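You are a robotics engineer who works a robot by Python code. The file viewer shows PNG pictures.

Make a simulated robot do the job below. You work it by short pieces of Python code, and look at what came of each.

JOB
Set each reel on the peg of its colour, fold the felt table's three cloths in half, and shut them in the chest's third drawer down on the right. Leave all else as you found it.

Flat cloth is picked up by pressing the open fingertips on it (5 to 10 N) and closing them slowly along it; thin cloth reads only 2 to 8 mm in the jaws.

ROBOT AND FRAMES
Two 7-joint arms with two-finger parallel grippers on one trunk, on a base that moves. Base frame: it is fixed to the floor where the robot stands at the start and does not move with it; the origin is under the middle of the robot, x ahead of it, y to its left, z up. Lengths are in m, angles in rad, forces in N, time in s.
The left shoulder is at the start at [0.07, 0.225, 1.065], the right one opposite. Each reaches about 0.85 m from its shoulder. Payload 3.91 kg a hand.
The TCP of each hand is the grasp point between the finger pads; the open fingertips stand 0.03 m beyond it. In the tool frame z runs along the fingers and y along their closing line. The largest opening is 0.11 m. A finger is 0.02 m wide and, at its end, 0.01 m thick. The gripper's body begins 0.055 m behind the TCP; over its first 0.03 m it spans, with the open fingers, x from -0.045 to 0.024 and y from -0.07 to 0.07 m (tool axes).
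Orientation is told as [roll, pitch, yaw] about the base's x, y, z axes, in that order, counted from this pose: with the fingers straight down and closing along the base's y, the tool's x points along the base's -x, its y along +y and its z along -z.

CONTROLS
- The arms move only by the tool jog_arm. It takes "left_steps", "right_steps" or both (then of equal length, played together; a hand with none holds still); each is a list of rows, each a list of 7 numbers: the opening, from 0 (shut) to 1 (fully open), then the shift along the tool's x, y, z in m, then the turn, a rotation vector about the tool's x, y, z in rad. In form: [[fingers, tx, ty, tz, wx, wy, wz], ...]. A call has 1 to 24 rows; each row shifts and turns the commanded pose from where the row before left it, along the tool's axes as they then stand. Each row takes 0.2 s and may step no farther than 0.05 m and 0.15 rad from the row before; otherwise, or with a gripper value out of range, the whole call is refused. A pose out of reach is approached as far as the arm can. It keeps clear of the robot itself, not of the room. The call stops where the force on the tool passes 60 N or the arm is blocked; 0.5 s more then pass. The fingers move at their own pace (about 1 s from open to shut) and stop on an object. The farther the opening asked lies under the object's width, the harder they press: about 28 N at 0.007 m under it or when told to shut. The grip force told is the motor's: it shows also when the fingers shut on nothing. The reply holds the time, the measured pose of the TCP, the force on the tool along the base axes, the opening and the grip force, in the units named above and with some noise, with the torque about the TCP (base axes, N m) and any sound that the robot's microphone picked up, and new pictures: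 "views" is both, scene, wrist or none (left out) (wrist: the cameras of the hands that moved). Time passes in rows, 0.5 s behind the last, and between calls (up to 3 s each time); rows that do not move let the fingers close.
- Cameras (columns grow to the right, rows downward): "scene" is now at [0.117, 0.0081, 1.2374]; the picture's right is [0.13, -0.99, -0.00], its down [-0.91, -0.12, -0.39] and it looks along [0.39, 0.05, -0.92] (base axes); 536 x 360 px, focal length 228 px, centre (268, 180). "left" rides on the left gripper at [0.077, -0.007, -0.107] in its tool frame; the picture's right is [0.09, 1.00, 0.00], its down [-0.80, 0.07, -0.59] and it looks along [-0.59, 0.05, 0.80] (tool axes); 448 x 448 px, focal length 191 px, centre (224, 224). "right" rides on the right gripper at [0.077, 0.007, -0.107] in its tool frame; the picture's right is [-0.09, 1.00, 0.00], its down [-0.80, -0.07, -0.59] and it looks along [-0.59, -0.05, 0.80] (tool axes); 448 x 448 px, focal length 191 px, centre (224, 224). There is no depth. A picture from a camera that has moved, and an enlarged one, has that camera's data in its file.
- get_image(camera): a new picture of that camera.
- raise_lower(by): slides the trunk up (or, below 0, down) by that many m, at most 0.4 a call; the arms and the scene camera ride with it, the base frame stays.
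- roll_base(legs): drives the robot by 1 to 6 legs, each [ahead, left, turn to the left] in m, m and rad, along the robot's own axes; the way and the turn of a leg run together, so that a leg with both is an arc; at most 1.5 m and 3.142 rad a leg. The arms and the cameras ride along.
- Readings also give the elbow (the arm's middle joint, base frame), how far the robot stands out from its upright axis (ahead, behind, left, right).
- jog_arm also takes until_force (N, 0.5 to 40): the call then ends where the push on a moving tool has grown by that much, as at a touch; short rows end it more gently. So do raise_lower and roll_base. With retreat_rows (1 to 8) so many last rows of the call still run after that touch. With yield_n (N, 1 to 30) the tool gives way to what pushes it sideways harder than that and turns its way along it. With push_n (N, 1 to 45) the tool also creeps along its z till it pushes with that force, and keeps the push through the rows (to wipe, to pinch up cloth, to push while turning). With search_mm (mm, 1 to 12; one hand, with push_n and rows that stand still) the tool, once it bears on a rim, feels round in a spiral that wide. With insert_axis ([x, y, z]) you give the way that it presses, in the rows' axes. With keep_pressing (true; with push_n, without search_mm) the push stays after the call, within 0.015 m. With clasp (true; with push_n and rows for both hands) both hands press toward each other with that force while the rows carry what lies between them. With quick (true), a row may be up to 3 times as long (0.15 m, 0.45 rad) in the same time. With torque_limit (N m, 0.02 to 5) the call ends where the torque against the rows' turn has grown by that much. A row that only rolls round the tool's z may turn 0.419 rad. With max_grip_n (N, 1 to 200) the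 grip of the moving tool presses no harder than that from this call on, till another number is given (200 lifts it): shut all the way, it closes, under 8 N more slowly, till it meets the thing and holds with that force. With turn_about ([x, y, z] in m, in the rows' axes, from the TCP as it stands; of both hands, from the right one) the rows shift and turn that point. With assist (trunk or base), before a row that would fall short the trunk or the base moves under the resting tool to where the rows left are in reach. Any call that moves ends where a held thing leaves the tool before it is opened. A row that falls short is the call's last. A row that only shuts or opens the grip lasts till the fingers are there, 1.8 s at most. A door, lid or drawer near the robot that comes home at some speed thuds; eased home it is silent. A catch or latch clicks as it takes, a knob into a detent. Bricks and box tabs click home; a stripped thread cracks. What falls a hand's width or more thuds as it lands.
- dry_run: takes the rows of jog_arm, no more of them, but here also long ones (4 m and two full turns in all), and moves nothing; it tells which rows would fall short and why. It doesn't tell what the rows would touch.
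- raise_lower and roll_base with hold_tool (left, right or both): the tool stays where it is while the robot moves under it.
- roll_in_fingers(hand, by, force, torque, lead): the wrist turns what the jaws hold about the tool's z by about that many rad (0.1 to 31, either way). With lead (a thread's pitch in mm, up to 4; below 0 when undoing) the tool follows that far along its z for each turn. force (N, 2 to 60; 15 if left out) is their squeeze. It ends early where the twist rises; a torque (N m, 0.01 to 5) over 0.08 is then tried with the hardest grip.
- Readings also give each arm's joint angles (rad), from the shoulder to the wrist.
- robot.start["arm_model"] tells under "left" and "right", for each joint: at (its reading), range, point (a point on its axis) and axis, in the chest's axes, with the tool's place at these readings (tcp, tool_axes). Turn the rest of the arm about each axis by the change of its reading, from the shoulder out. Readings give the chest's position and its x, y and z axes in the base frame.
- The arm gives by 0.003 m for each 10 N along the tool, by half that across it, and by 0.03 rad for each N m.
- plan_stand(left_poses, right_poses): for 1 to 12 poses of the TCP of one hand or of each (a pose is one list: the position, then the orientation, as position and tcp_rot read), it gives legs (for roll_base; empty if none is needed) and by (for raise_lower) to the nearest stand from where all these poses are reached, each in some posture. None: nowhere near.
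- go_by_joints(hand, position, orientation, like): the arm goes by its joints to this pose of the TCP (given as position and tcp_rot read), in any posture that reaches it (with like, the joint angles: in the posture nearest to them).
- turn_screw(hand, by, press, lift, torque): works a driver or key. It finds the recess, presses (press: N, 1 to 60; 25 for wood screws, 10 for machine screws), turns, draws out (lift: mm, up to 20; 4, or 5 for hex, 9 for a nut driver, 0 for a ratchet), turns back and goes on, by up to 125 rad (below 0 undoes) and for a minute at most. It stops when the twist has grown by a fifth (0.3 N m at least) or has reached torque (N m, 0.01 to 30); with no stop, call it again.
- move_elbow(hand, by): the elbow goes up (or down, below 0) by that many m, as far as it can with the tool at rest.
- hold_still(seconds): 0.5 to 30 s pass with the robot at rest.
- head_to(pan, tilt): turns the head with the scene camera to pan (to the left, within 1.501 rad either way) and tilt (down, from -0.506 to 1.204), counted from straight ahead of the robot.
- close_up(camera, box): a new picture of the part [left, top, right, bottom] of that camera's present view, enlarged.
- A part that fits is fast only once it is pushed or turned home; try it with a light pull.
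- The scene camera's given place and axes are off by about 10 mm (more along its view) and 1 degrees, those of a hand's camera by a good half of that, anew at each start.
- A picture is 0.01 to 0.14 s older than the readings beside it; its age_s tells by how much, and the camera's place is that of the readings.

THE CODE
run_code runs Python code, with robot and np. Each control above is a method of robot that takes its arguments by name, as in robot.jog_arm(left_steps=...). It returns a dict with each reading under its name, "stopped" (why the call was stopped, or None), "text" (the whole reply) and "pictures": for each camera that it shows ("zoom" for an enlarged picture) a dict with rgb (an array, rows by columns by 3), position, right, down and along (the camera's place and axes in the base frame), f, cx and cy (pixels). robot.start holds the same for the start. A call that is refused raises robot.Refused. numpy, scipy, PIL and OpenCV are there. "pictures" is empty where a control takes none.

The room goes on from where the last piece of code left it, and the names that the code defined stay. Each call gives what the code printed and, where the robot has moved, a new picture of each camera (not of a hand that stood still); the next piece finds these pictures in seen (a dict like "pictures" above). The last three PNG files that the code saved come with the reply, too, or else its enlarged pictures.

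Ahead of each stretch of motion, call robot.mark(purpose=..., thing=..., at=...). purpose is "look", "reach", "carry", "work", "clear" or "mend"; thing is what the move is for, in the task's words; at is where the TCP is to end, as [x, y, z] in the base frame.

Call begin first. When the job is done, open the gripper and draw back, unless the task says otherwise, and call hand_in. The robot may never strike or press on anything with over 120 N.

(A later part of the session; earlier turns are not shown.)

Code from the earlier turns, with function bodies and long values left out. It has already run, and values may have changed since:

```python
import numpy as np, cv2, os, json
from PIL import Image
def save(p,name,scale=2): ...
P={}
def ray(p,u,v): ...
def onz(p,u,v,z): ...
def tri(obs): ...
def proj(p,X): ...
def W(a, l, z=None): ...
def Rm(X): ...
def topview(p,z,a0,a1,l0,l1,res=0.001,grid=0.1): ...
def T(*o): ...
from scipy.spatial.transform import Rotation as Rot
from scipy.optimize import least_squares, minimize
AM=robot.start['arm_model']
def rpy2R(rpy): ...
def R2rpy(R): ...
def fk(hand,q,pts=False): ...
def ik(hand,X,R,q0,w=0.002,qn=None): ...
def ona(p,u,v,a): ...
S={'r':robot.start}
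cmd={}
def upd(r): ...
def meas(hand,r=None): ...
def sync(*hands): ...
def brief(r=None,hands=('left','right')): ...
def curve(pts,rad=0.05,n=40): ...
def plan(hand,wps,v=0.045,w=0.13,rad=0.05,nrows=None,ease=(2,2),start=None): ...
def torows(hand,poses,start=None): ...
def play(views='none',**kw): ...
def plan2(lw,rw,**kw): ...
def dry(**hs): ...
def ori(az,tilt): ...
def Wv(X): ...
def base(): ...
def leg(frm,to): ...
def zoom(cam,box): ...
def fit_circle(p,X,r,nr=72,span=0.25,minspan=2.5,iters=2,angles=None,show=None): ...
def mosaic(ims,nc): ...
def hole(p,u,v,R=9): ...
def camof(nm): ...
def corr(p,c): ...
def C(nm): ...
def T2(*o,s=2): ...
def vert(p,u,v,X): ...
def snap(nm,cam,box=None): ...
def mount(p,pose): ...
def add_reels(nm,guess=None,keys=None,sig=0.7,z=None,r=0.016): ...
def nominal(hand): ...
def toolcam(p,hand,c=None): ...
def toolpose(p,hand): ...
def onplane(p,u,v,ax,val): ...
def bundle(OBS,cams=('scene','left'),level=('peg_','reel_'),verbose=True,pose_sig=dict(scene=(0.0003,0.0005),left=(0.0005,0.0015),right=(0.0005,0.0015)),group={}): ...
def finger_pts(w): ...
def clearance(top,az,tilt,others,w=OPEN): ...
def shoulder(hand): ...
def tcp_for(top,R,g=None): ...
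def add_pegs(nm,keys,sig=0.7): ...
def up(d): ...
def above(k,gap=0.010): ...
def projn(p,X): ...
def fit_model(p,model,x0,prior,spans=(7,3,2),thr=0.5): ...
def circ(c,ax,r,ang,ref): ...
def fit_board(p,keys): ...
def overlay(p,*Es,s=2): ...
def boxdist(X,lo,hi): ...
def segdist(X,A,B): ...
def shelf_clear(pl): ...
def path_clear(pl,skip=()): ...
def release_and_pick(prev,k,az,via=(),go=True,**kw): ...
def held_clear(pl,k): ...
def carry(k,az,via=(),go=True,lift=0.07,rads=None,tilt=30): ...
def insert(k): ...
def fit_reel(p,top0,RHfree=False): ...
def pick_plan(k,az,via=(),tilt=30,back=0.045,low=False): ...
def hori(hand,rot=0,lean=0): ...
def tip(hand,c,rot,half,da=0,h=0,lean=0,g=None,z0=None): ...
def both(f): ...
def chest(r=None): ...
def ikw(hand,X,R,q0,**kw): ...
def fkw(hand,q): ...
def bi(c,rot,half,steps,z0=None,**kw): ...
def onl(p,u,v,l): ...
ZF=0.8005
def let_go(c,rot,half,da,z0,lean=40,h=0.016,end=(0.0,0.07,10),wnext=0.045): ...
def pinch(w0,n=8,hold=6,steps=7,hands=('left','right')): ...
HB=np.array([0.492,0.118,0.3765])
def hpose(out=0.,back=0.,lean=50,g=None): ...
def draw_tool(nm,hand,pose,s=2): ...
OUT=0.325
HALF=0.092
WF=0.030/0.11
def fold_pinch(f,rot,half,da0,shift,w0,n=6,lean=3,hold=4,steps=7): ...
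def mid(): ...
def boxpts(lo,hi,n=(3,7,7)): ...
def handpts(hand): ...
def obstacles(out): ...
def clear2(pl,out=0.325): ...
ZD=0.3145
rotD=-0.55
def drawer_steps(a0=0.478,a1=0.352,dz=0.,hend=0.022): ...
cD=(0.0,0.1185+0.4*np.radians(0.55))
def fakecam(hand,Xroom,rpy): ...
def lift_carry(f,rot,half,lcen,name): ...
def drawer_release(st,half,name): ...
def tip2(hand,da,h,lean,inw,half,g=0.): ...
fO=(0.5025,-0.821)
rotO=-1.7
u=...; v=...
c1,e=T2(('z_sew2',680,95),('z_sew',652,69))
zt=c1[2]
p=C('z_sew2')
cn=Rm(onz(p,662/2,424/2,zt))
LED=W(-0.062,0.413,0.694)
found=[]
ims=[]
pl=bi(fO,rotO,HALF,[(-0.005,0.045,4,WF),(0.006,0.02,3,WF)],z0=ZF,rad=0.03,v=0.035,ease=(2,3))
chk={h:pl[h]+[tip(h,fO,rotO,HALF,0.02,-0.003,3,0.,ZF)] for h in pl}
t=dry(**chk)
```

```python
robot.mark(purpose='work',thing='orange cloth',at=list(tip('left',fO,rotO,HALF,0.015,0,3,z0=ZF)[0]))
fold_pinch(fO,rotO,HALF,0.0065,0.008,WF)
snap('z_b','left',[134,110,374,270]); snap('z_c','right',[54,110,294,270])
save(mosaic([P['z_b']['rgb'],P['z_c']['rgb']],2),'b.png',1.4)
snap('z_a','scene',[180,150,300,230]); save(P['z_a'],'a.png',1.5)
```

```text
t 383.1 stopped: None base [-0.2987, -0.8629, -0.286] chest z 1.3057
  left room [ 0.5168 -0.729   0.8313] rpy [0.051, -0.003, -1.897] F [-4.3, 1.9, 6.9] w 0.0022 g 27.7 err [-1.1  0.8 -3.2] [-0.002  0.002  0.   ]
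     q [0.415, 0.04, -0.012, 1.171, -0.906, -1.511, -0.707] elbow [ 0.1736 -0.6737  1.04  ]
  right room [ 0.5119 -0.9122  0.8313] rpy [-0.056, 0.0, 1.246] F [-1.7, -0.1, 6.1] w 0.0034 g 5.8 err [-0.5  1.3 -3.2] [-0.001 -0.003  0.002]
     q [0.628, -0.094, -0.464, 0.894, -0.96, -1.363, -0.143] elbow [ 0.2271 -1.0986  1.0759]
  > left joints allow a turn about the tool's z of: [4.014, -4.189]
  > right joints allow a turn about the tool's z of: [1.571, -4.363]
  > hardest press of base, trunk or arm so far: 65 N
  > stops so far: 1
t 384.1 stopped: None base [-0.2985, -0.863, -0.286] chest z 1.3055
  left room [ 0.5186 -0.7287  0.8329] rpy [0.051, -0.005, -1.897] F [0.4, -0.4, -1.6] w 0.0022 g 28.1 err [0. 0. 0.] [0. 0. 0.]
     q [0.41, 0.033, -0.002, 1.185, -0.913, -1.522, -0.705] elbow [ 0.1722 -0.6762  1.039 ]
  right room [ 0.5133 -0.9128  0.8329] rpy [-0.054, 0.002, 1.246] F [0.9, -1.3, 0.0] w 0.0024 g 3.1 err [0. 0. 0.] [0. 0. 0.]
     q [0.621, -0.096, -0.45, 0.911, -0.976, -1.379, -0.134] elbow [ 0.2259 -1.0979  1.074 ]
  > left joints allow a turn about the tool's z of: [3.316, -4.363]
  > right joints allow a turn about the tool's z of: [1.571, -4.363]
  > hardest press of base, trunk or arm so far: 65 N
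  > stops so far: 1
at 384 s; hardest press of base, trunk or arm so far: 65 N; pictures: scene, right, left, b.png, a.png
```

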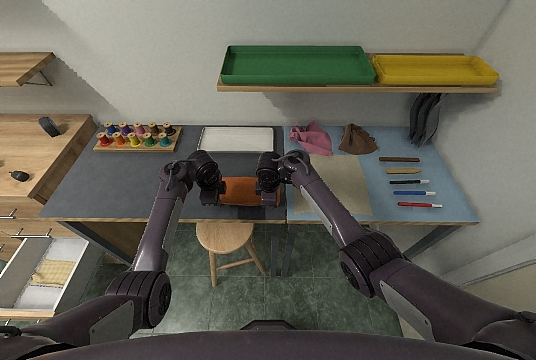

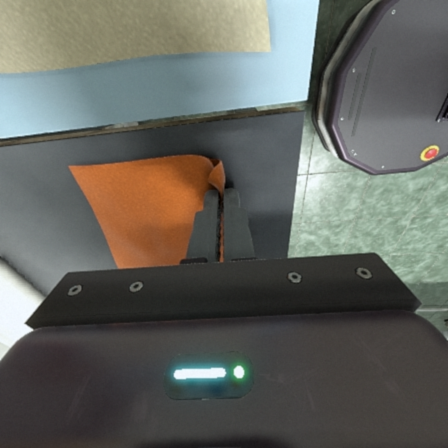

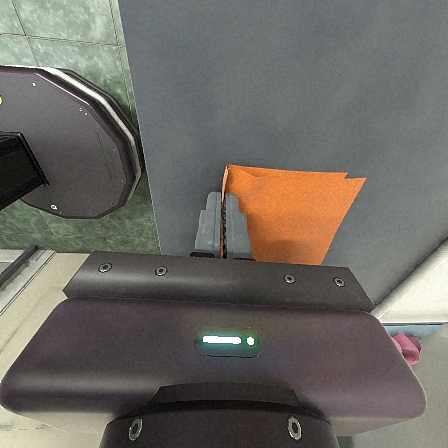

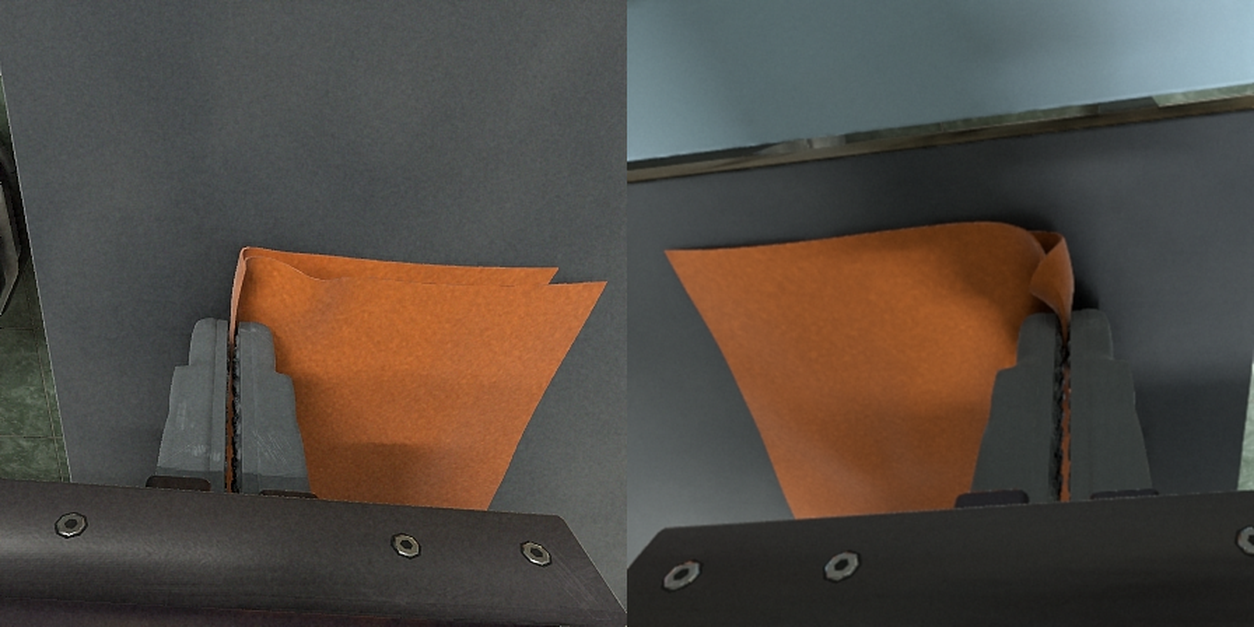

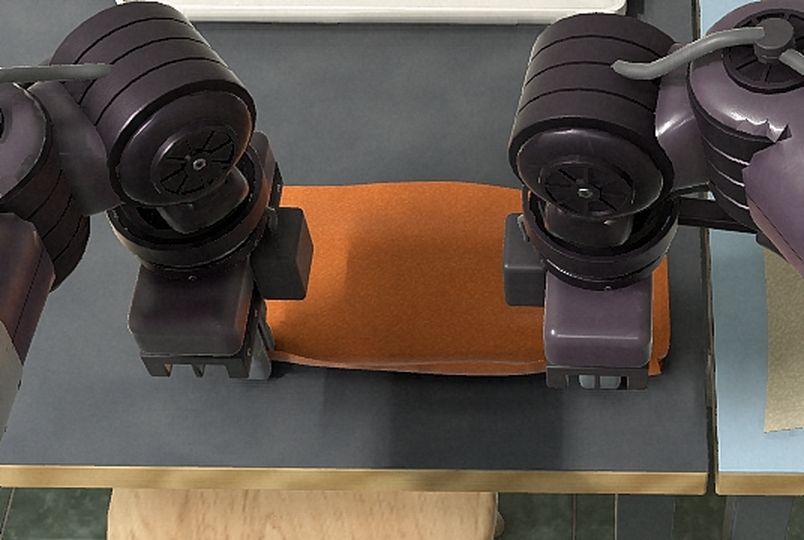

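```python
print(base(), mid())
print(cmd)
```

```text
[-0.0331 -0.9126  0.6134] [ 0.5175 -0.8209  0.8029]
{'left': (array([ 0.2829, -0.8485,  0.8329]), array([[ 0.3204,  0.9461,  0.0467],
       [ 0.9473, -0.3198, -0.0211],
       [-0.005 ,  0.051 , -0.9987]])), 'right': (array([ 0.224 , -1.023 ,  0.8329]), array([[-0.3191, -0.9464,  0.0505],
       [-0.9477,  0.3185, -0.0191],
       [ 0.002 , -0.054 , -0.9985]]))}
at 384 s; hardest press of base, trunk or arm so far: 65 N; pictures: none, as the robot has not moved
```

```python
robot.mark(purpose='carry',thing='orange cloth',at=list(W(0.34,0.21,0.37)))
r=play(max_grip_n=22,**{h:[(cmd[h][0]+up(z),cmd[h][1],0.) for z in (0.001,0.002,0.004,0.007)] for h in ('left','right')}); brief()
lift_carry(fO,rotO,HALF,base()[1]+0.18,'orange cloth')
```

```text
t 385.3 stopped: None base [-0.2986, -0.863, -0.286] chest z 1.3056
  left room [ 0.5189 -0.7288  0.8399] rpy [0.051, -0.005, -1.897] F [0.8, 0.0, -0.8] w 0.0022 g 27.7 err [ 0.2 -0.2  0. ] [0. 0. 0.]
     q [0.412, 0.017, 0.023, 1.201, -0.929, -1.552, -0.709] elbow [ 0.1724 -0.6803  1.039 ]
  right room [ 0.513  -0.9129  0.8397] rpy [-0.052, 0.002, 1.246] F [1.3, -1.0, -1.0] w 0.0022 g 28.3 err [-0.3  0.  -0.2] [ 0.001  0.002 -0.   ]
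     q [0.618, -0.103, -0.426, 0.927, -1.0, -1.407, -0.126] elbow [ 0.2243 -1.0963  1.074 ]
  > left joints allow a turn about the tool's z of: [3.316, -4.538]
  > right joints allow a turn about the tool's z of: [1.571, -4.363]
  > hardest press of base, trunk or arm so far: 65 N
  > stops so far: 1
12 every row is in reach
t 390.2 stopped: None base [-0.2986, -0.863, -0.286] chest z 1.3055
  left room [ 0.4048 -0.6411  0.9638] rpy [0.347, 0.005, -1.881] F [-0.5, 0.7, -1.2] w 0.0022 g 28.1 err [-0.9 -0.3  0.1] [ 0.005  0.    -0.004]
     q [-0.134, -0.136, 0.215, 2.175, -0.155, -1.674, -1.693] elbow [ 0.0132 -0.7238  1.008 ]
  right room [ 0.4039 -0.8251  0.9643] rpy [-0.342, -0.004, 1.262] F [-0.1, -0.4, 0.1] w 0.0022 g 27.8 err [-0.2 -0.6  0.6] [ 0.006  0.006 -0.002]
     q [0.335, -0.042, -0.869, 1.728, -0.206, -1.759, -0.478] elbow [ 0.1475 -1.1083  1.0269]
  > left joints allow a turn about the tool's z of: [0.349, -1.396]
  > right joints allow a turn about the tool's z of: [0.0, -1.222]
  > hardest press of base, trunk or arm so far: 65 N
  > stops so far: 1
at 390 s; hardest press of base, trunk or arm so far: 65 N; pictures: scene, right, left, a.png, b.png
```

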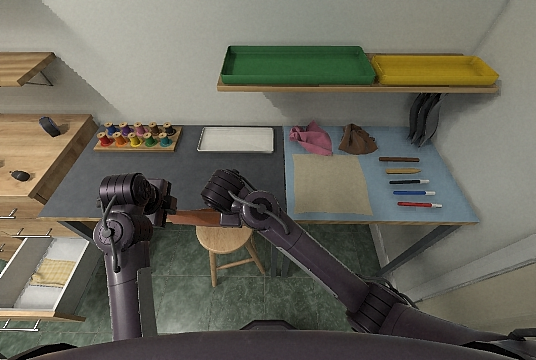

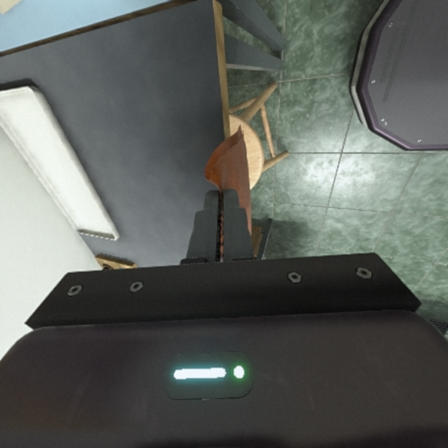

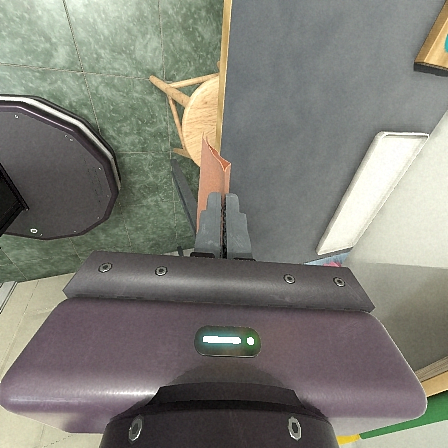

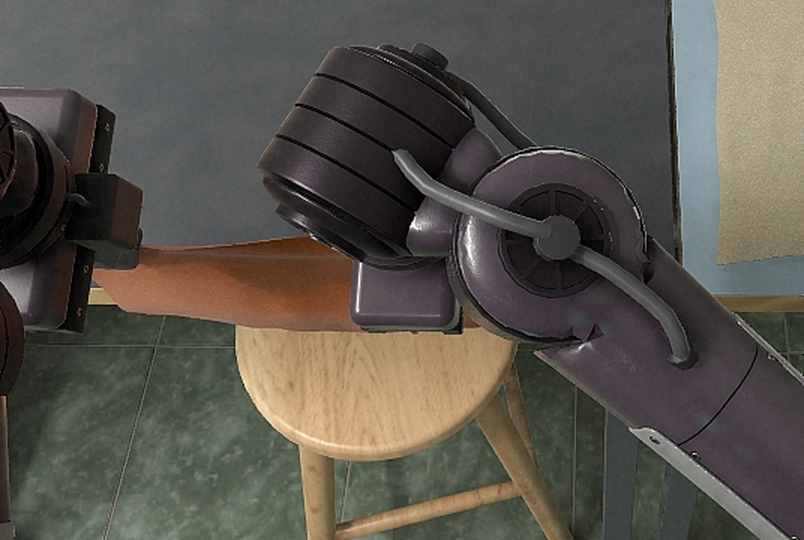

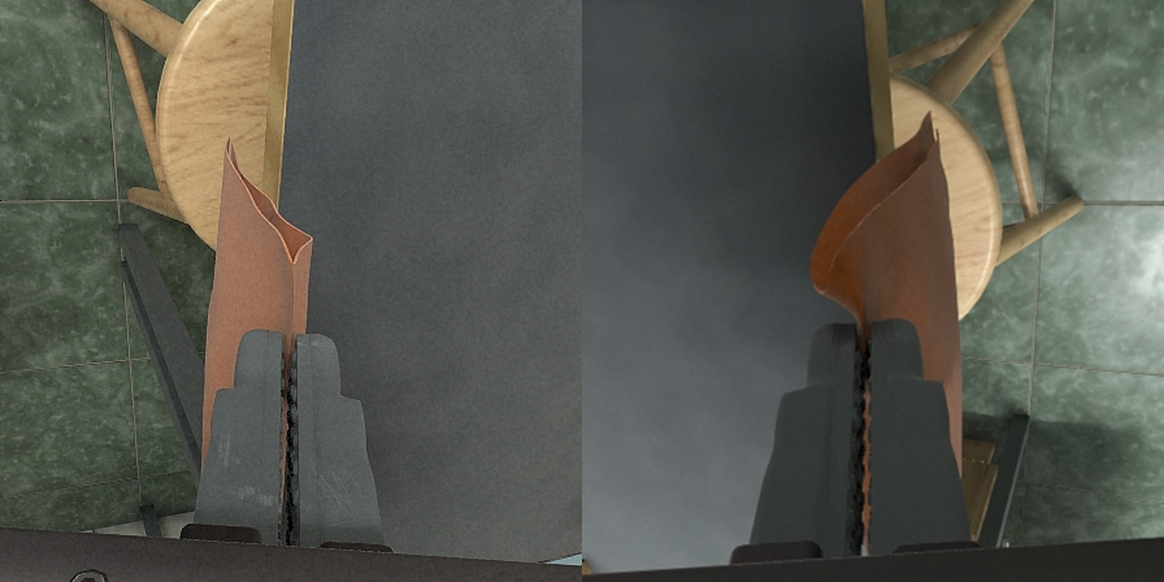

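```python
print(mid(), base())
lg=leg(base(),(-0.058,base()[1]+0.119-mid()[1],0)); print(lg)
robot.mark(purpose='carry',thing='orange cloth',at=list(W(0.34,0.21,0.37)))
r=upd(robot.roll_base(legs=[lg])); sync(); brief(); print(base(), mid())
```

```text
[ 0.415  -0.7326  0.9355] [-0.0332 -0.9126  0.6134]
[-0.02020537769986174, 0.8517176237535198, -0.010705972839036071]
t 395.4 stopped: None base [-0.0725, -0.0465, -0.306] chest z 1.3055
  left room [0.3884 0.1959 0.9642] rpy [0.351, 0.005, -1.897] F [0.4, -0.4, -3.1] w 0.0022 g 27.9 err [0. 0. 0.] [0. 0. 0.]
     q [-0.136, -0.136, 0.215, 2.176, -0.155, -1.67, -1.691] elbow [-0.0043  0.12    1.008 ]
  right room [0.3845 0.0117 0.9644] rpy [-0.342, -0.005, 1.246] F [-1.2, -1.5, 1.3] w 0.0022 g 27.9 err [0. 0. 0.] [0. 0. 0.]
     q [0.333, -0.042, -0.867, 1.73, -0.206, -1.758, -0.48] elbow [ 0.1243 -0.2663  1.027 ]
  > hardest press of base, trunk or arm so far: 65 N
  > stops so far: 1
[-0.0557 -0.0657 -0.5325] [0.3966 0.1037 0.9361]
at 395 s; hardest press of base, trunk or arm so far: 65 N; pictures: scene, right, left
```

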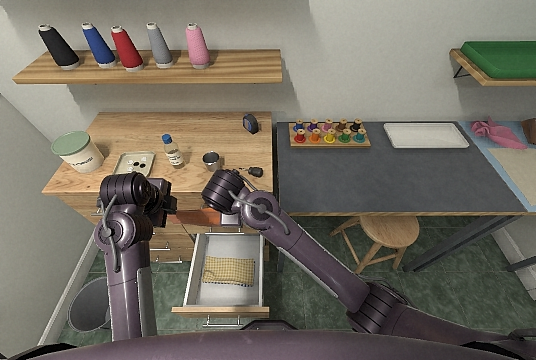

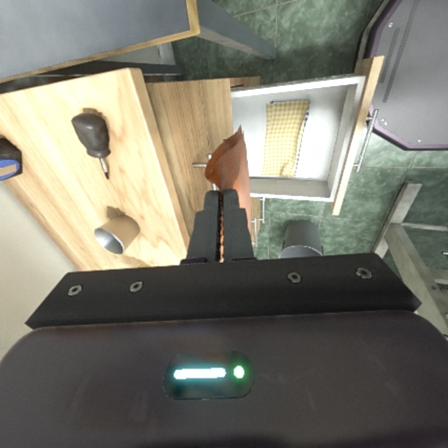

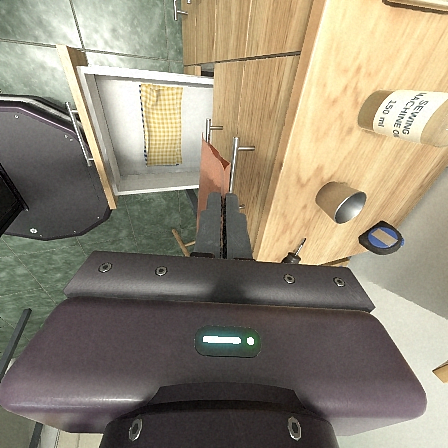

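```python
snap('o_r','right',[184,100,284,200]); snap('o_l','left',[174,110,274,210]); snap('o_s','scene',[140,180,280,340])
save(mosaic([P['o_l']['rgb'],P['o_r']['rgb']],2),'a.png',1.0); save(P['o_s'],'b.png',1.0)
print(P['o_l']['rgb'].shape)
```

```text
(448, 448, 3)
at 396 s; hardest press of base, trunk or arm so far: 65 N; pictures: a.png, b.png
```

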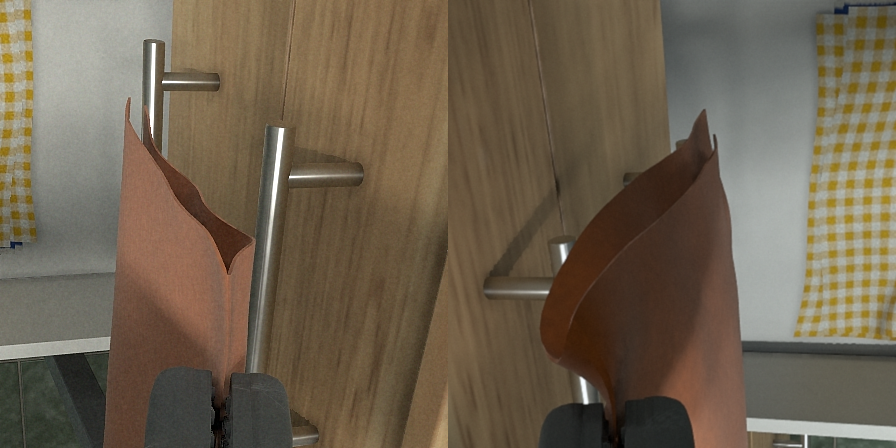

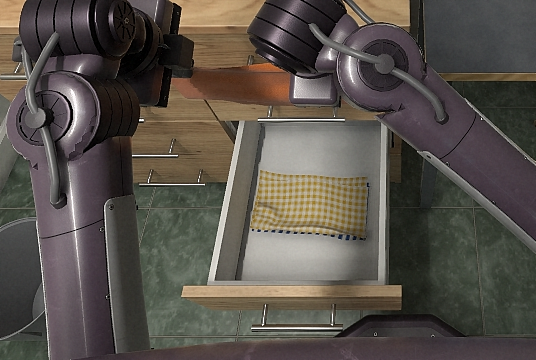

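```python
for z in (0.84,0.825,0.81):
    print(z,'L',[Rm(onz(C('o_l'),u,v,z)).round(3) for u,v in ((129,97),(147,106))],'R',[Rm(onz(C('o_r'),u-448,v,z)).round(3) for u,v in ((705,110),(716,134))])
print([Rm(onz(C('o_l'),u,v,0.935)).round(3) for u,v in ((230,274),(252,238))],[Rm(onz(C('o_r'),u-448,v,0.93)).round(3) for u,v in ((556,360),)])
print(cD,rotD)
```

```text
0.84 L [array([0.407, 0.233, 0.84 ]), array([0.412, 0.231, 0.84 ])] R [array([ 0.404, -0.027,  0.84 ]), array([ 0.401, -0.021,  0.84 ])]
0.825 L [array([0.411, 0.229, 0.825]), array([0.416, 0.227, 0.825])] R [array([ 0.408, -0.024,  0.825]), array([ 0.405, -0.019,  0.825])]
0.81 L [array([0.415, 0.226, 0.81 ]), array([0.421, 0.224, 0.81 ])] R [array([ 0.412, -0.022,  0.81 ]), array([ 0.409, -0.016,  0.81 ])]
[array([0.399, 0.225, 0.935]), array([0.403, 0.231, 0.935])] [array([ 0.409, -0.002,  0.93 ])]
(0.0, np.float64(0.12233972435438752)) -0.55
at 396 s; hardest press of base, trunk or arm so far: 65 N; pictures: none, as the robot has not moved
```

```python
robot.mark(purpose='carry',thing='orange cloth',at=list(W(0.34,0.21,0.37)))
r=upd(robot.raise_lower(by=-0.40)); sync(); brief(); print(base(),mid())
st=drawer_steps(a0=0.478,a1=0.357,dz=0.006,hend=0.02)
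pl=bi(cD,rotD,HALF,st,z0=ZD,v=0.022,rad=0.03); print(len(pl['left']),clear2(pl),dry(**pl))
```

```text
t 401.0 stopped: None base [-0.0725, -0.0464, -0.306] chest z 0.9057
  left room [0.388  0.1964 0.5649] rpy [0.351, 0.005, -1.897] F [0.4, -0.1, -1.3] w 0.0022 g 28.1 err [0. 0. 0.] [0. 0. 0.]
     q [-0.133, -0.138, 0.215, 2.175, -0.159, -1.672, -1.689] elbow [-0.0033  0.1203  0.608 ]
  right room [0.3841 0.0126 0.5656] rpy [-0.344, -0.003, 1.246] F [1.0, -1.9, 1.3] w 0.0022 g 28.1 err [0. 0. 0.] [0. 0. 0.]
     q [0.335, -0.044, -0.864, 1.728, -0.209, -1.759, -0.478] elbow [ 0.1243 -0.2663  0.628 ]
  > hardest press of base, trunk or arm so far: 65 N
  > stops so far: 1
[-0.0558 -0.0656 -0.5325] [0.3963 0.1043 0.537 ]
15 [(0.018, ('body', 'h2')), (0.023, ('cam', 'wallR')), (0.03, ('body', 'wallF')), (0.031, ('cam', 'wallL'))] every row is in reach
at 401 s; hardest press of base, trunk or arm so far: 65 N; pictures: scene, right, left
```

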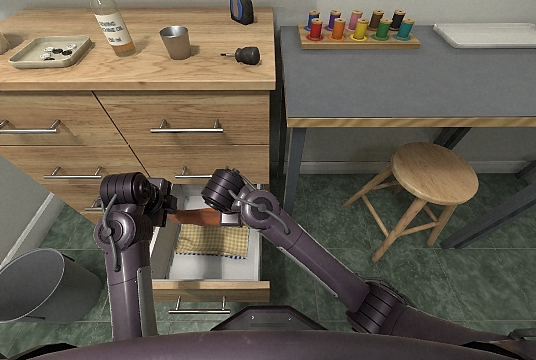

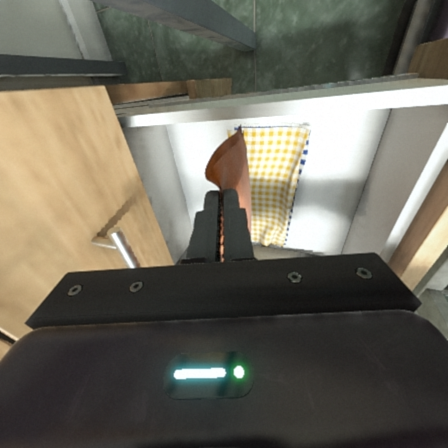

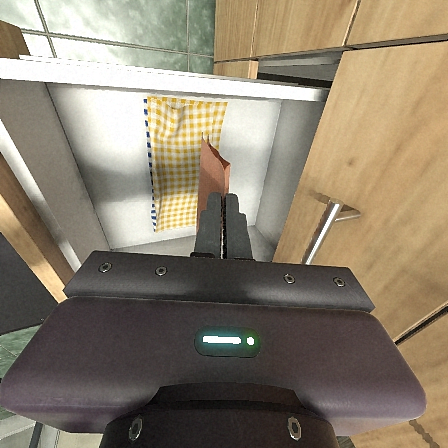

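```python
st=drawer_steps(a0=0.475,a1=0.356,dz=0.006,hend=0.02)
pl=bi(cD,rotD,HALF,st[:2],z0=ZD,v=0.022,rad=0.03); print(len(pl['left']),clear2(pl),dry(**pl))
robot.mark(purpose='carry',thing='orange cloth',at=list(tip('left',cD,rotD,HALF,*st[-1],z0=ZD)[0]))
r=play(**pl); brief()
snap('o_r','right',[154,90,304,240]); snap('o_l','left',[144,90,294,240]); snap('o_s','scene',[140,160,290,310])
save(mosaic([P['o_l']['rgb'],P['o_r']['rgb']],2),'a.png',1.3); save(P['o_s'],'b.png',1.3)
```

```text
8 [(0.013, ('body', 'h2')), (0.043, ('finger', 'h2')), (0.047, ('finger', 'front2')), (0.049, ('finger', 'wallL'))] every row is in reach
t 403.2 stopped: None base [-0.0725, -0.0464, -0.306] chest z 0.9057
  left room [0.4589 0.2104 0.4683] rpy [0.595, 0.0, -1.881] F [0.6, -1.5, -2.0] w 0.0022 g 28.6 err [-0.   0.5 -1.1] [-0.    -0.002 -0.004]
     q [-0.112, -0.138, 0.278, 1.822, -0.18, -1.1, -1.717] elbow [0.0027 0.1211 0.608 ]
  right room [0.4577 0.0252 0.468 ] rpy [-0.592, -0.003, 1.265] F [-0.1, -1.3, 0.7] w 0.0022 g 27.4 err [ 0.2 -0.8 -1.4] [0.003 0.    0.001]
     q [0.593, 0.065, -1.222, 1.358, -0.08, -1.292, -0.269] elbow [ 0.1875 -0.2951  0.661 ]
  > left joints allow a turn about the tool's z of: [2.967, 0.0]
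  > right joints allow a turn about the tool's z of: [1.571, -4.712]
  > hardest press of base, trunk or arm so far: 65 N
  > stops so far: 1
at 403 s; hardest press of base, trunk or arm so far: 65 N; pictures: scene, right, left, a.png, b.png
```

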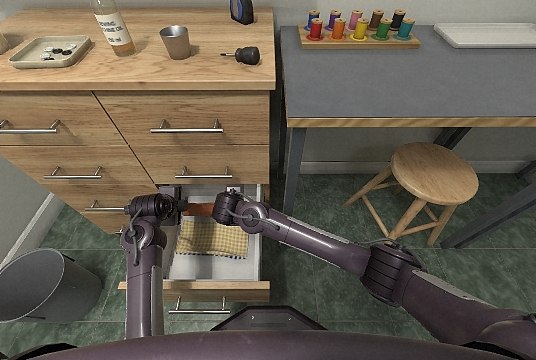

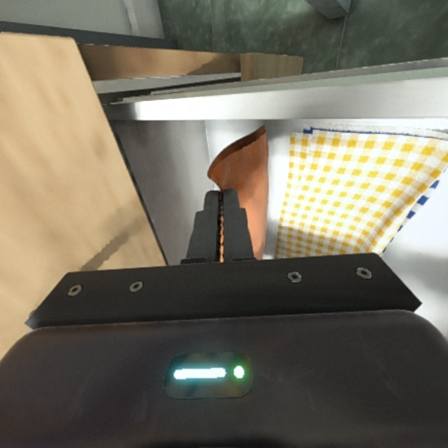

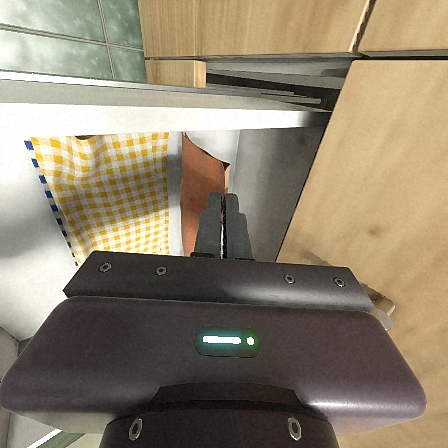

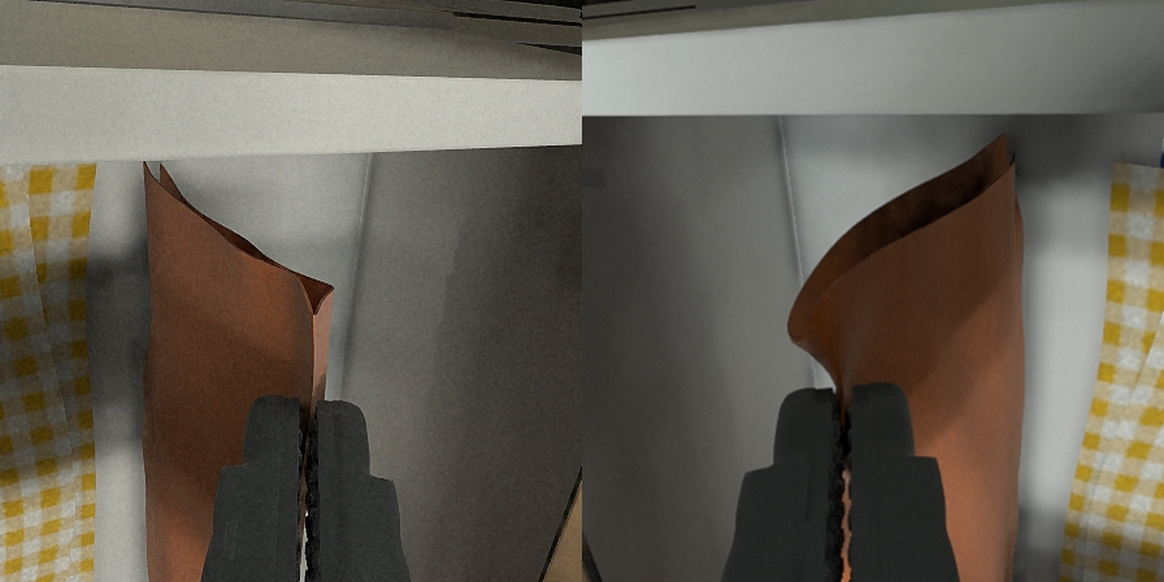

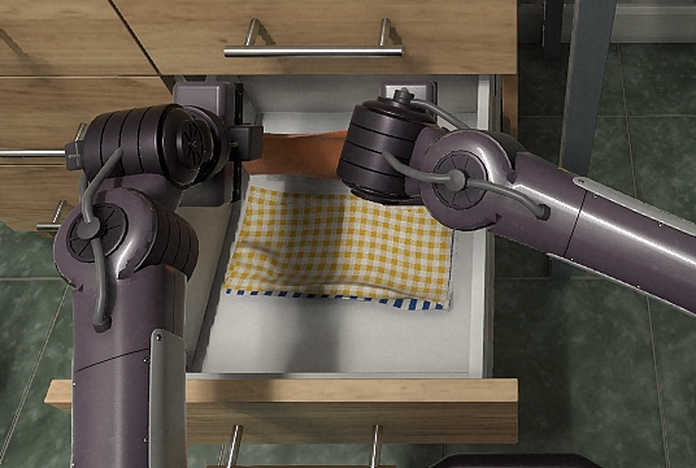

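```python
pl=bi(cD,rotD,HALF,st[2:],z0=ZD,v=0.016,rad=0.025); print(len(pl['left']),clear2(pl)); t=dry(**pl); print(t)
if 'every row' in t:
    r=play(**pl); brief()
snap('o_r','right',[134,70,314,250]); snap('o_l','left',[134,70,314,250]); snap('o_s','scene',[140,160,290,310])
save(mosaic([P['o_l']['rgb'],P['o_r']['rgb']],2),'a.png',1.3); save(P['o_s'],'b.png',1.3)
```

```text
12 [(0.017, ('body', 'h2')), (0.023, ('cam', 'wallR')), (0.029, ('body', 'wallF')), (0.031, ('cam', 'wallL'))]
every row is in reach
t 407.1 stopped: None base [-0.0725, -0.0464, -0.306] chest z 0.9057
  left room [0.3502 0.2112 0.3684] rpy [0.243, 0.0, -1.878] F [2.1, -0.3, -0.5] w 0.0022 g 28.1 err [ 0.7  0.  -1.2] [ 0.     0.001 -0.001]
     q [-0.269, -0.094, 0.237, 1.745, -0.101, -1.225, -1.731] elbow [-0.0438  0.133   0.612 ]
  right room [0.3485 0.0264 0.3684] rpy [-0.246, 0.002, 1.269] F [0.1, -1.1, 0.0] w 0.0022 g 28.0 err [ 0.5 -0.7 -1.2] [-0.002 -0.001  0.005]
     q [0.319, -0.007, -1.061, 1.267, -0.218, -1.302, -0.3] elbow [ 0.1174 -0.2747  0.624 ]
  > left joints allow a turn about the tool's z of: [3.142, -0.349]
  > right joints allow a turn about the tool's z of: [1.222, -4.538]
  > hardest press of base, trunk or arm so far: 65 N
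  > stops so far: 1
at 407 s; hardest press of base, trunk or arm so far: 65 N; pictures: scene, right, left, a.png, b.png
```

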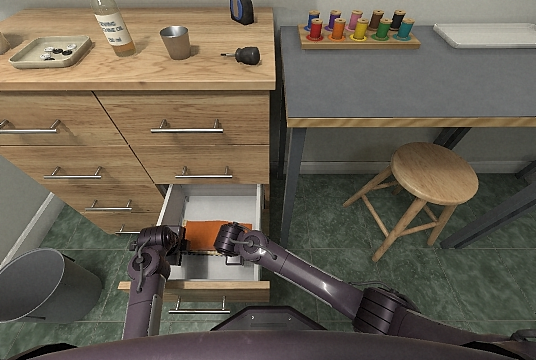

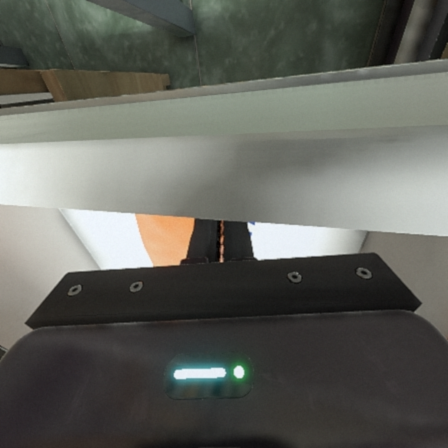

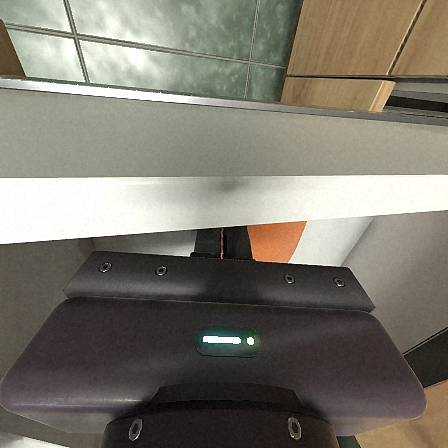

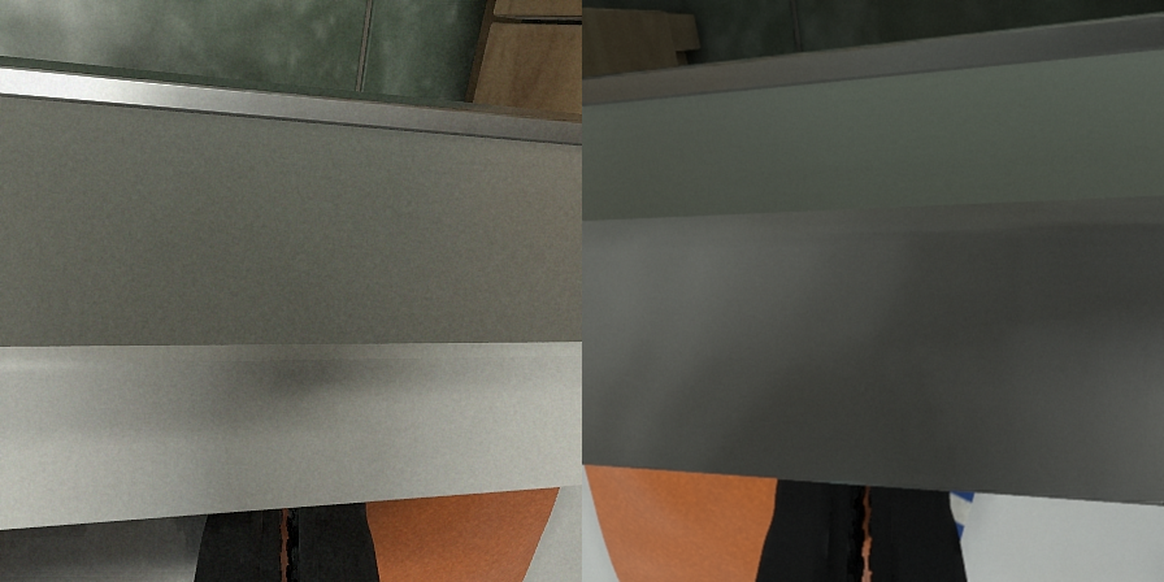

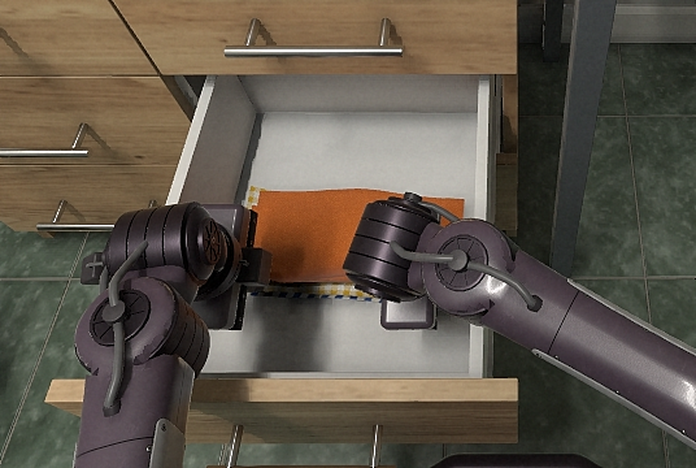

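```python
ok=drawer_release(st,HALF,'orange cloth'); print(ok)
snap('o_r','right'); snap('o_l','left'); snap('o_s','scene',[140,160,290,310])
save(P['o_s'],'b.png',1.5)
```

```text
[(0.028, ('cam', 'wallR')), (0.029, ('body', 'wallF')), (0.032, ('body', 'wallL')), (0.034, ('body', 'wallR'))] every row is in reach
[-0.0375  0.1328  0.611 ] None
t 410.8 stopped: None base [-0.0725, -0.0464, -0.306] chest z 0.9058
  left room [0.4011 0.2116 0.428 ] rpy [0.178, 0.0, -1.878] F [-0.9, 0.4, -1.3] w 0.03 g 0.0 err [ 0.7  0.9 -1. ] [-0.001 -0.003 -0.001]
     q [-0.084, -0.045, 0.202, 1.749, -0.099, -1.48, -1.682] elbow [0.0116 0.1468 0.606 ]
  right room [0.3995 0.0263 0.4279] rpy [-0.176, 0.002, 1.267] F [-0.5, -1.5, -0.6] w 0.0302 g 0.1 err [ 0.5 -0.3 -1.1] [-0.002 -0.001  0.003]
     q [0.398, -0.12, -0.794, 1.222, -0.585, -1.44, -0.192] elbow [ 0.1416 -0.2443  0.638 ]
  > left joints allow a turn about the tool's z of: [3.142, -2.618]
  > right joints allow a turn about the tool's z of: [0.0, -4.538]
  > hardest press of base, trunk or arm so far: 65 N
  > stops so far: 1
True
at 411 s; hardest press of base, trunk or arm so far: 65 N; pictures: scene, right, left, b.png
```

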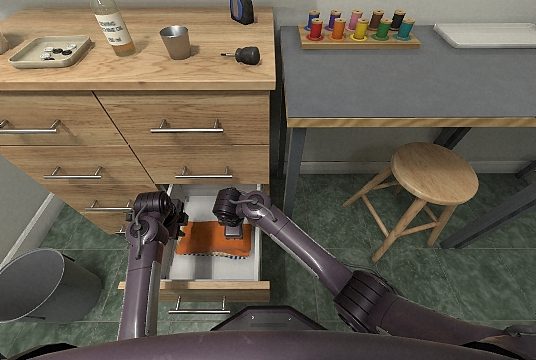

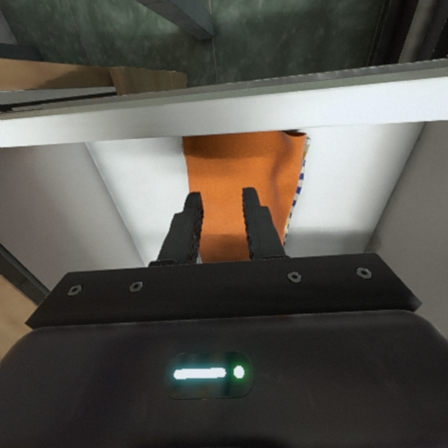

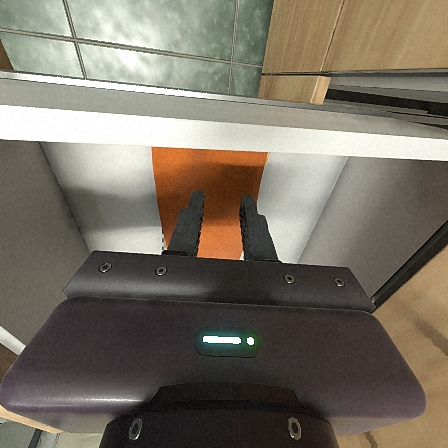

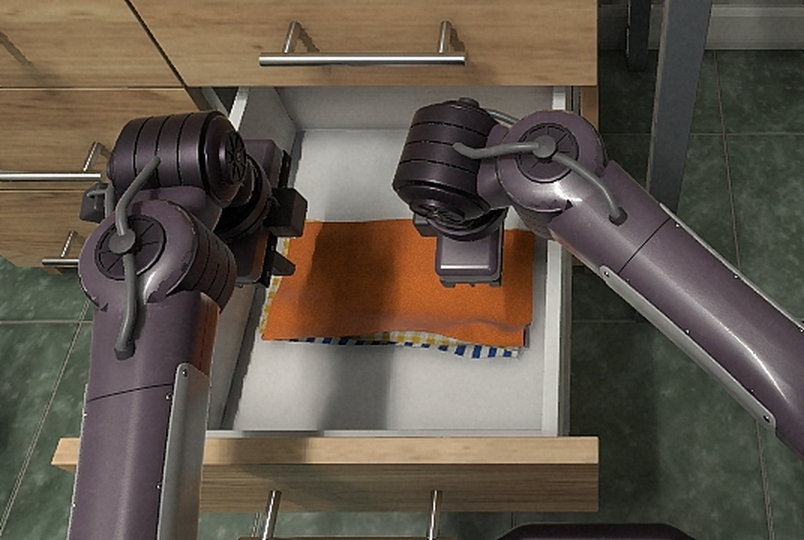

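```python
snap('o_s','scene',[170,200,265,275])
im=topview(C('o_s'),ZD+0.008,0.28,0.54,-0.05,0.29,0.0004,0.05)
save(im,'a.png',1.0); save(P['o_s'],'b.png',1.8); print(HB, OUT)
```

```text
[0.493  0.118  0.3777] 0.325
at 411 s; hardest press of base, trunk or arm so far: 65 N; pictures: a.png, b.png
```

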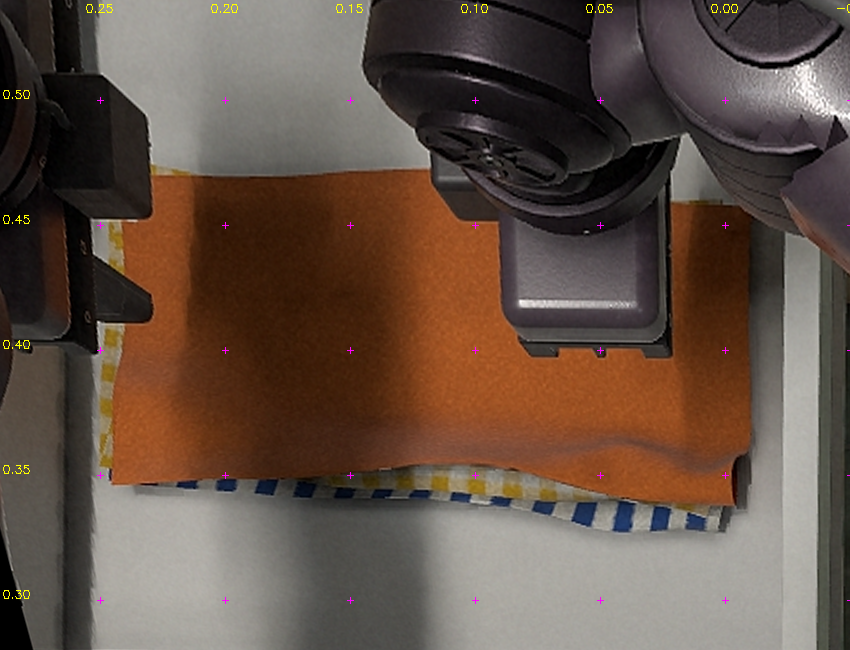

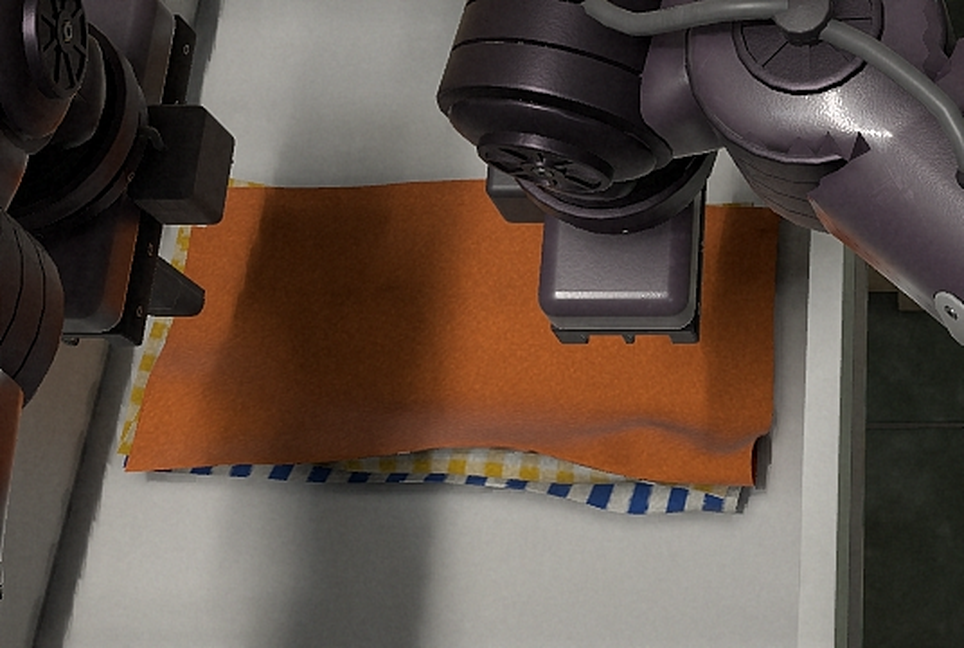

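```python
print([k for k in S['r'].keys()])
r0=S['r']
c0,A0=chest(); print(Rm(c0))
def family(hand,X,R,dz=0.,dc=np.zeros(3),n=14,seed=0):
    rng=np.random.default_rng(seed); lo,hi=np.array(AM[hand]['range']).T
    c=c0+up(dz)+dc; out=[]
    for q3 in np.linspace(-1.6,1.6,17):
        best=None
        for q0 in ([-0.3,0.1,q3,1.8,0,-1.0,-1.7 if hand=='left' else -0.2],[0.2,0.5,q3,1.5,0.5,-0.5,-1.0]):
            q0=np.array(q0,float)
            def f(q):
                x,r=fk(hand,q)
                return np.r_[x-A0.T@(X-c),0.2*Rot.from_matrix(r@(A0.T@R).T).as_rotvec(),0.05*(q[2]-q3)]
            s=least_squares(f,np.clip(q0,lo+0.031,hi-0.031),bounds=(lo+0.03,hi-0.03))
            e=np.linalg.norm(s.fun[:6])
            if e<0.001 and abs(s.x[2]-q3)<0.02: best=s.x;break
        if best is not None:
            x,r,pts=fk(hand,best,True); out.append((best.round(2),Rm(c+A0@pts[3]).round(3),Rm(c+A0@pts[5]).round(3)))
    return out
for dz in (0.06,0.12):
  for lean in (35,50):
    X,R,_=hpose(OUT,0,lean)
    print('dz',dz,'lean',lean)
    for o in family('left',X,R,dz): print('  ',*o)
```

```text
['stopped', 'text', 'time_s', 'left_position', 'left_tcp_rot', 'left_force', 'left_torque', 'left_width', 'left_grasp_force', 'left_joint angles', 'left_elbow', 'right_position', 'right_tcp_rot', 'right_force', 'right_torque', 'right_width', 'right_grasp_force', 'right_joint angles', 'right_elbow', "left joints allow a turn about the tool's z of", "right joints allow a turn about the tool's z of", 'trunk travel left (down, up)', 'robot x, y, heading', 'stands out', 'chest position', 'chest axes', 'head pan, tilt', 'hardest press of base, trunk or arm so far', 'stops so far', 'pictures']
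[-0.0517 -0.0668  0.9058]
dz 0.06 lean 35
   [-0.04  0.88 -1.6   1.82  0.94 -0.69 -0.7 ] [0.01  0.376 0.759] [0.05  0.121 0.546]
   [-0.2   0.86 -1.4   1.83  0.89 -0.64 -0.78] [-0.02   0.373  0.759] [0.05  0.121 0.546]
   [-0.36  0.83 -1.2   1.83  0.83 -0.58 -0.86] [-0.05   0.366  0.76 ] [0.05  0.121 0.546]
   [-0.51  0.76 -1.    1.84  0.76 -0.53 -0.95] [-0.083  0.354  0.761] [0.05  0.121 0.546]
   [-0.65  0.67 -0.8   1.85  0.67 -0.47 -1.06] [-0.119  0.333  0.763] [0.05  0.121 0.546]
   [-0.78  0.53 -0.6   1.86  0.55 -0.41 -1.19] [-0.156  0.301  0.766] [0.05  0.121 0.546]
   [-0.89  0.34 -0.4   1.87  0.4  -0.35 -1.34] [-0.191  0.253  0.771] [0.05  0.121 0.546]
   [-0.96  0.1  -0.2   1.88  0.21 -0.31 -1.53] [-0.216  0.186  0.778] [0.05  0.121 0.546]
   [-0.98 -0.17 -0.    1.89 -0.   -0.29 -1.74] [-0.218  0.108  0.786] [0.05  0.121 0.546]
dz 0.06 lean 50
   [-0.15  0.75 -1.6   1.61  1.22 -0.41 -0.79] [-0.016  0.347  0.734] [0.011 0.121 0.509]
   [-0.29  0.73 -1.4   1.63  1.13 -0.33 -0.85] [-0.046  0.344  0.738] [0.011 0.121 0.509]
   [-0.43  0.7  -1.2   1.65  1.04 -0.24 -0.92] [-0.076  0.338  0.743] [0.011 0.121 0.509]
   [-0.57  0.65 -1.    1.67  0.93 -0.16 -1.  ] [-0.107  0.325  0.749] [0.011 0.121 0.509]
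   [-0.69  0.56 -0.8   1.69  0.8  -0.08 -1.09] [-0.139  0.306  0.755] [0.011 0.121 0.509]
   [-0.81  0.44 -0.6   1.71  0.64 -0.01 -1.21] [-0.171  0.277  0.763] [0.011 0.121 0.509]
   [-0.9   0.28 -0.4   1.73  0.45  0.06 -1.35] [-0.199  0.235  0.771] [0.011 0.121 0.509]
   [-0.97  0.09 -0.2   1.74  0.22  0.1  -1.52] [-0.218  0.182  0.78 ] [0.011 0.121 0.509]
   [-0.99 -0.13 -0.    1.74 -0.04  0.12 -1.7 ] [-0.221  0.121  0.786] [0.011 0.121 0.509]
   [-0.97 -0.34  0.2   1.74 -0.28  0.09 -1.88] [-0.206  0.063  0.788] [0.011 0.121 0.509]
dz 0.12 lean 35
   [-0.02  0.76 -1.6   1.56  0.85 -0.62 -0.55] [0.012 0.35  0.794] [0.05  0.121 0.546]
   [-0.17  0.74 -1.4   1.57  0.8  -0.55 -0.65] [-0.018  0.346  0.794] [0.05  0.121 0.546]
   [-0.31  0.71 -1.2   1.58  0.74 -0.49 -0.76] [-0.048  0.338  0.794] [0.05  0.121 0.546]
   [-0.44  0.64 -1.    1.59  0.68 -0.42 -0.87] [-0.079  0.325  0.795] [0.05  0.121 0.546]
   [-0.57  0.56 -0.8   1.6   0.59 -0.36 -1.  ] [-0.111  0.305  0.797] [0.05  0.121 0.546]
   [-0.68  0.43 -0.6   1.61  0.48 -0.29 -1.14] [-0.143  0.275  0.799] [0.05  0.121 0.546]
   [-0.76  0.28 -0.4   1.62  0.35 -0.24 -1.31] [-0.17   0.233  0.803] [0.05  0.121 0.546]
   [-0.82  0.08 -0.2   1.63  0.19 -0.2  -1.5 ] [-0.189  0.18   0.808] [0.05  0.121 0.546]
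   [-0.84 -0.13 -0.    1.64  0.02 -0.18 -1.7 ] [-0.192  0.121  0.813] [0.05  0.121 0.546]
   [-0.82 -0.33  0.2   1.63 -0.16 -0.19 -1.9 ] [-0.179  0.065  0.817] [0.05  0.121 0.546]
dz 0.12 lean 50
   [-0.12  0.61 -1.6   1.31  1.14 -0.37 -0.62] [-0.015  0.313  0.77 ] [0.011 0.121 0.509]
   [-0.25  0.6  -1.4   1.33  1.06 -0.26 -0.7 ] [-0.042  0.31   0.773] [0.011 0.121 0.509]
   [-0.37  0.57 -1.2   1.35  0.98 -0.16 -0.79] [-0.069  0.303  0.777] [0.011 0.121 0.509]
   [-0.48  0.51 -1.    1.38  0.87 -0.07 -0.9 ] [-0.097  0.291  0.782] [0.011 0.121 0.509]
   [-0.59  0.44 -0.8   1.4   0.75  0.02 -1.02] [-0.125  0.273  0.787] [0.011 0.121 0.509]
   [-0.68  0.34 -0.6   1.43  0.6   0.1  -1.15] [-0.15   0.248  0.793] [0.011 0.121 0.509]
   [-0.76  0.21 -0.4   1.45  0.42  0.17 -1.31] [-0.172  0.215  0.799] [0.011 0.121 0.509]
   [-0.81  0.06 -0.2   1.47  0.21  0.21 -1.49] [-0.186  0.174  0.805] [0.011 0.121 0.509]
   [-0.83 -0.1  -0.    1.47 -0.01  0.23 -1.67] [-0.189  0.129  0.809] [0.011 0.121 0.509]
   [-0.81 -0.26  0.2   1.47 -0.23  0.21 -1.86] [-0.181  0.086  0.811] [0.011 0.121 0.509]
at 411 s; hardest press of base, trunk or arm so far: 65 N; pictures: none, as the robot has not moved
```

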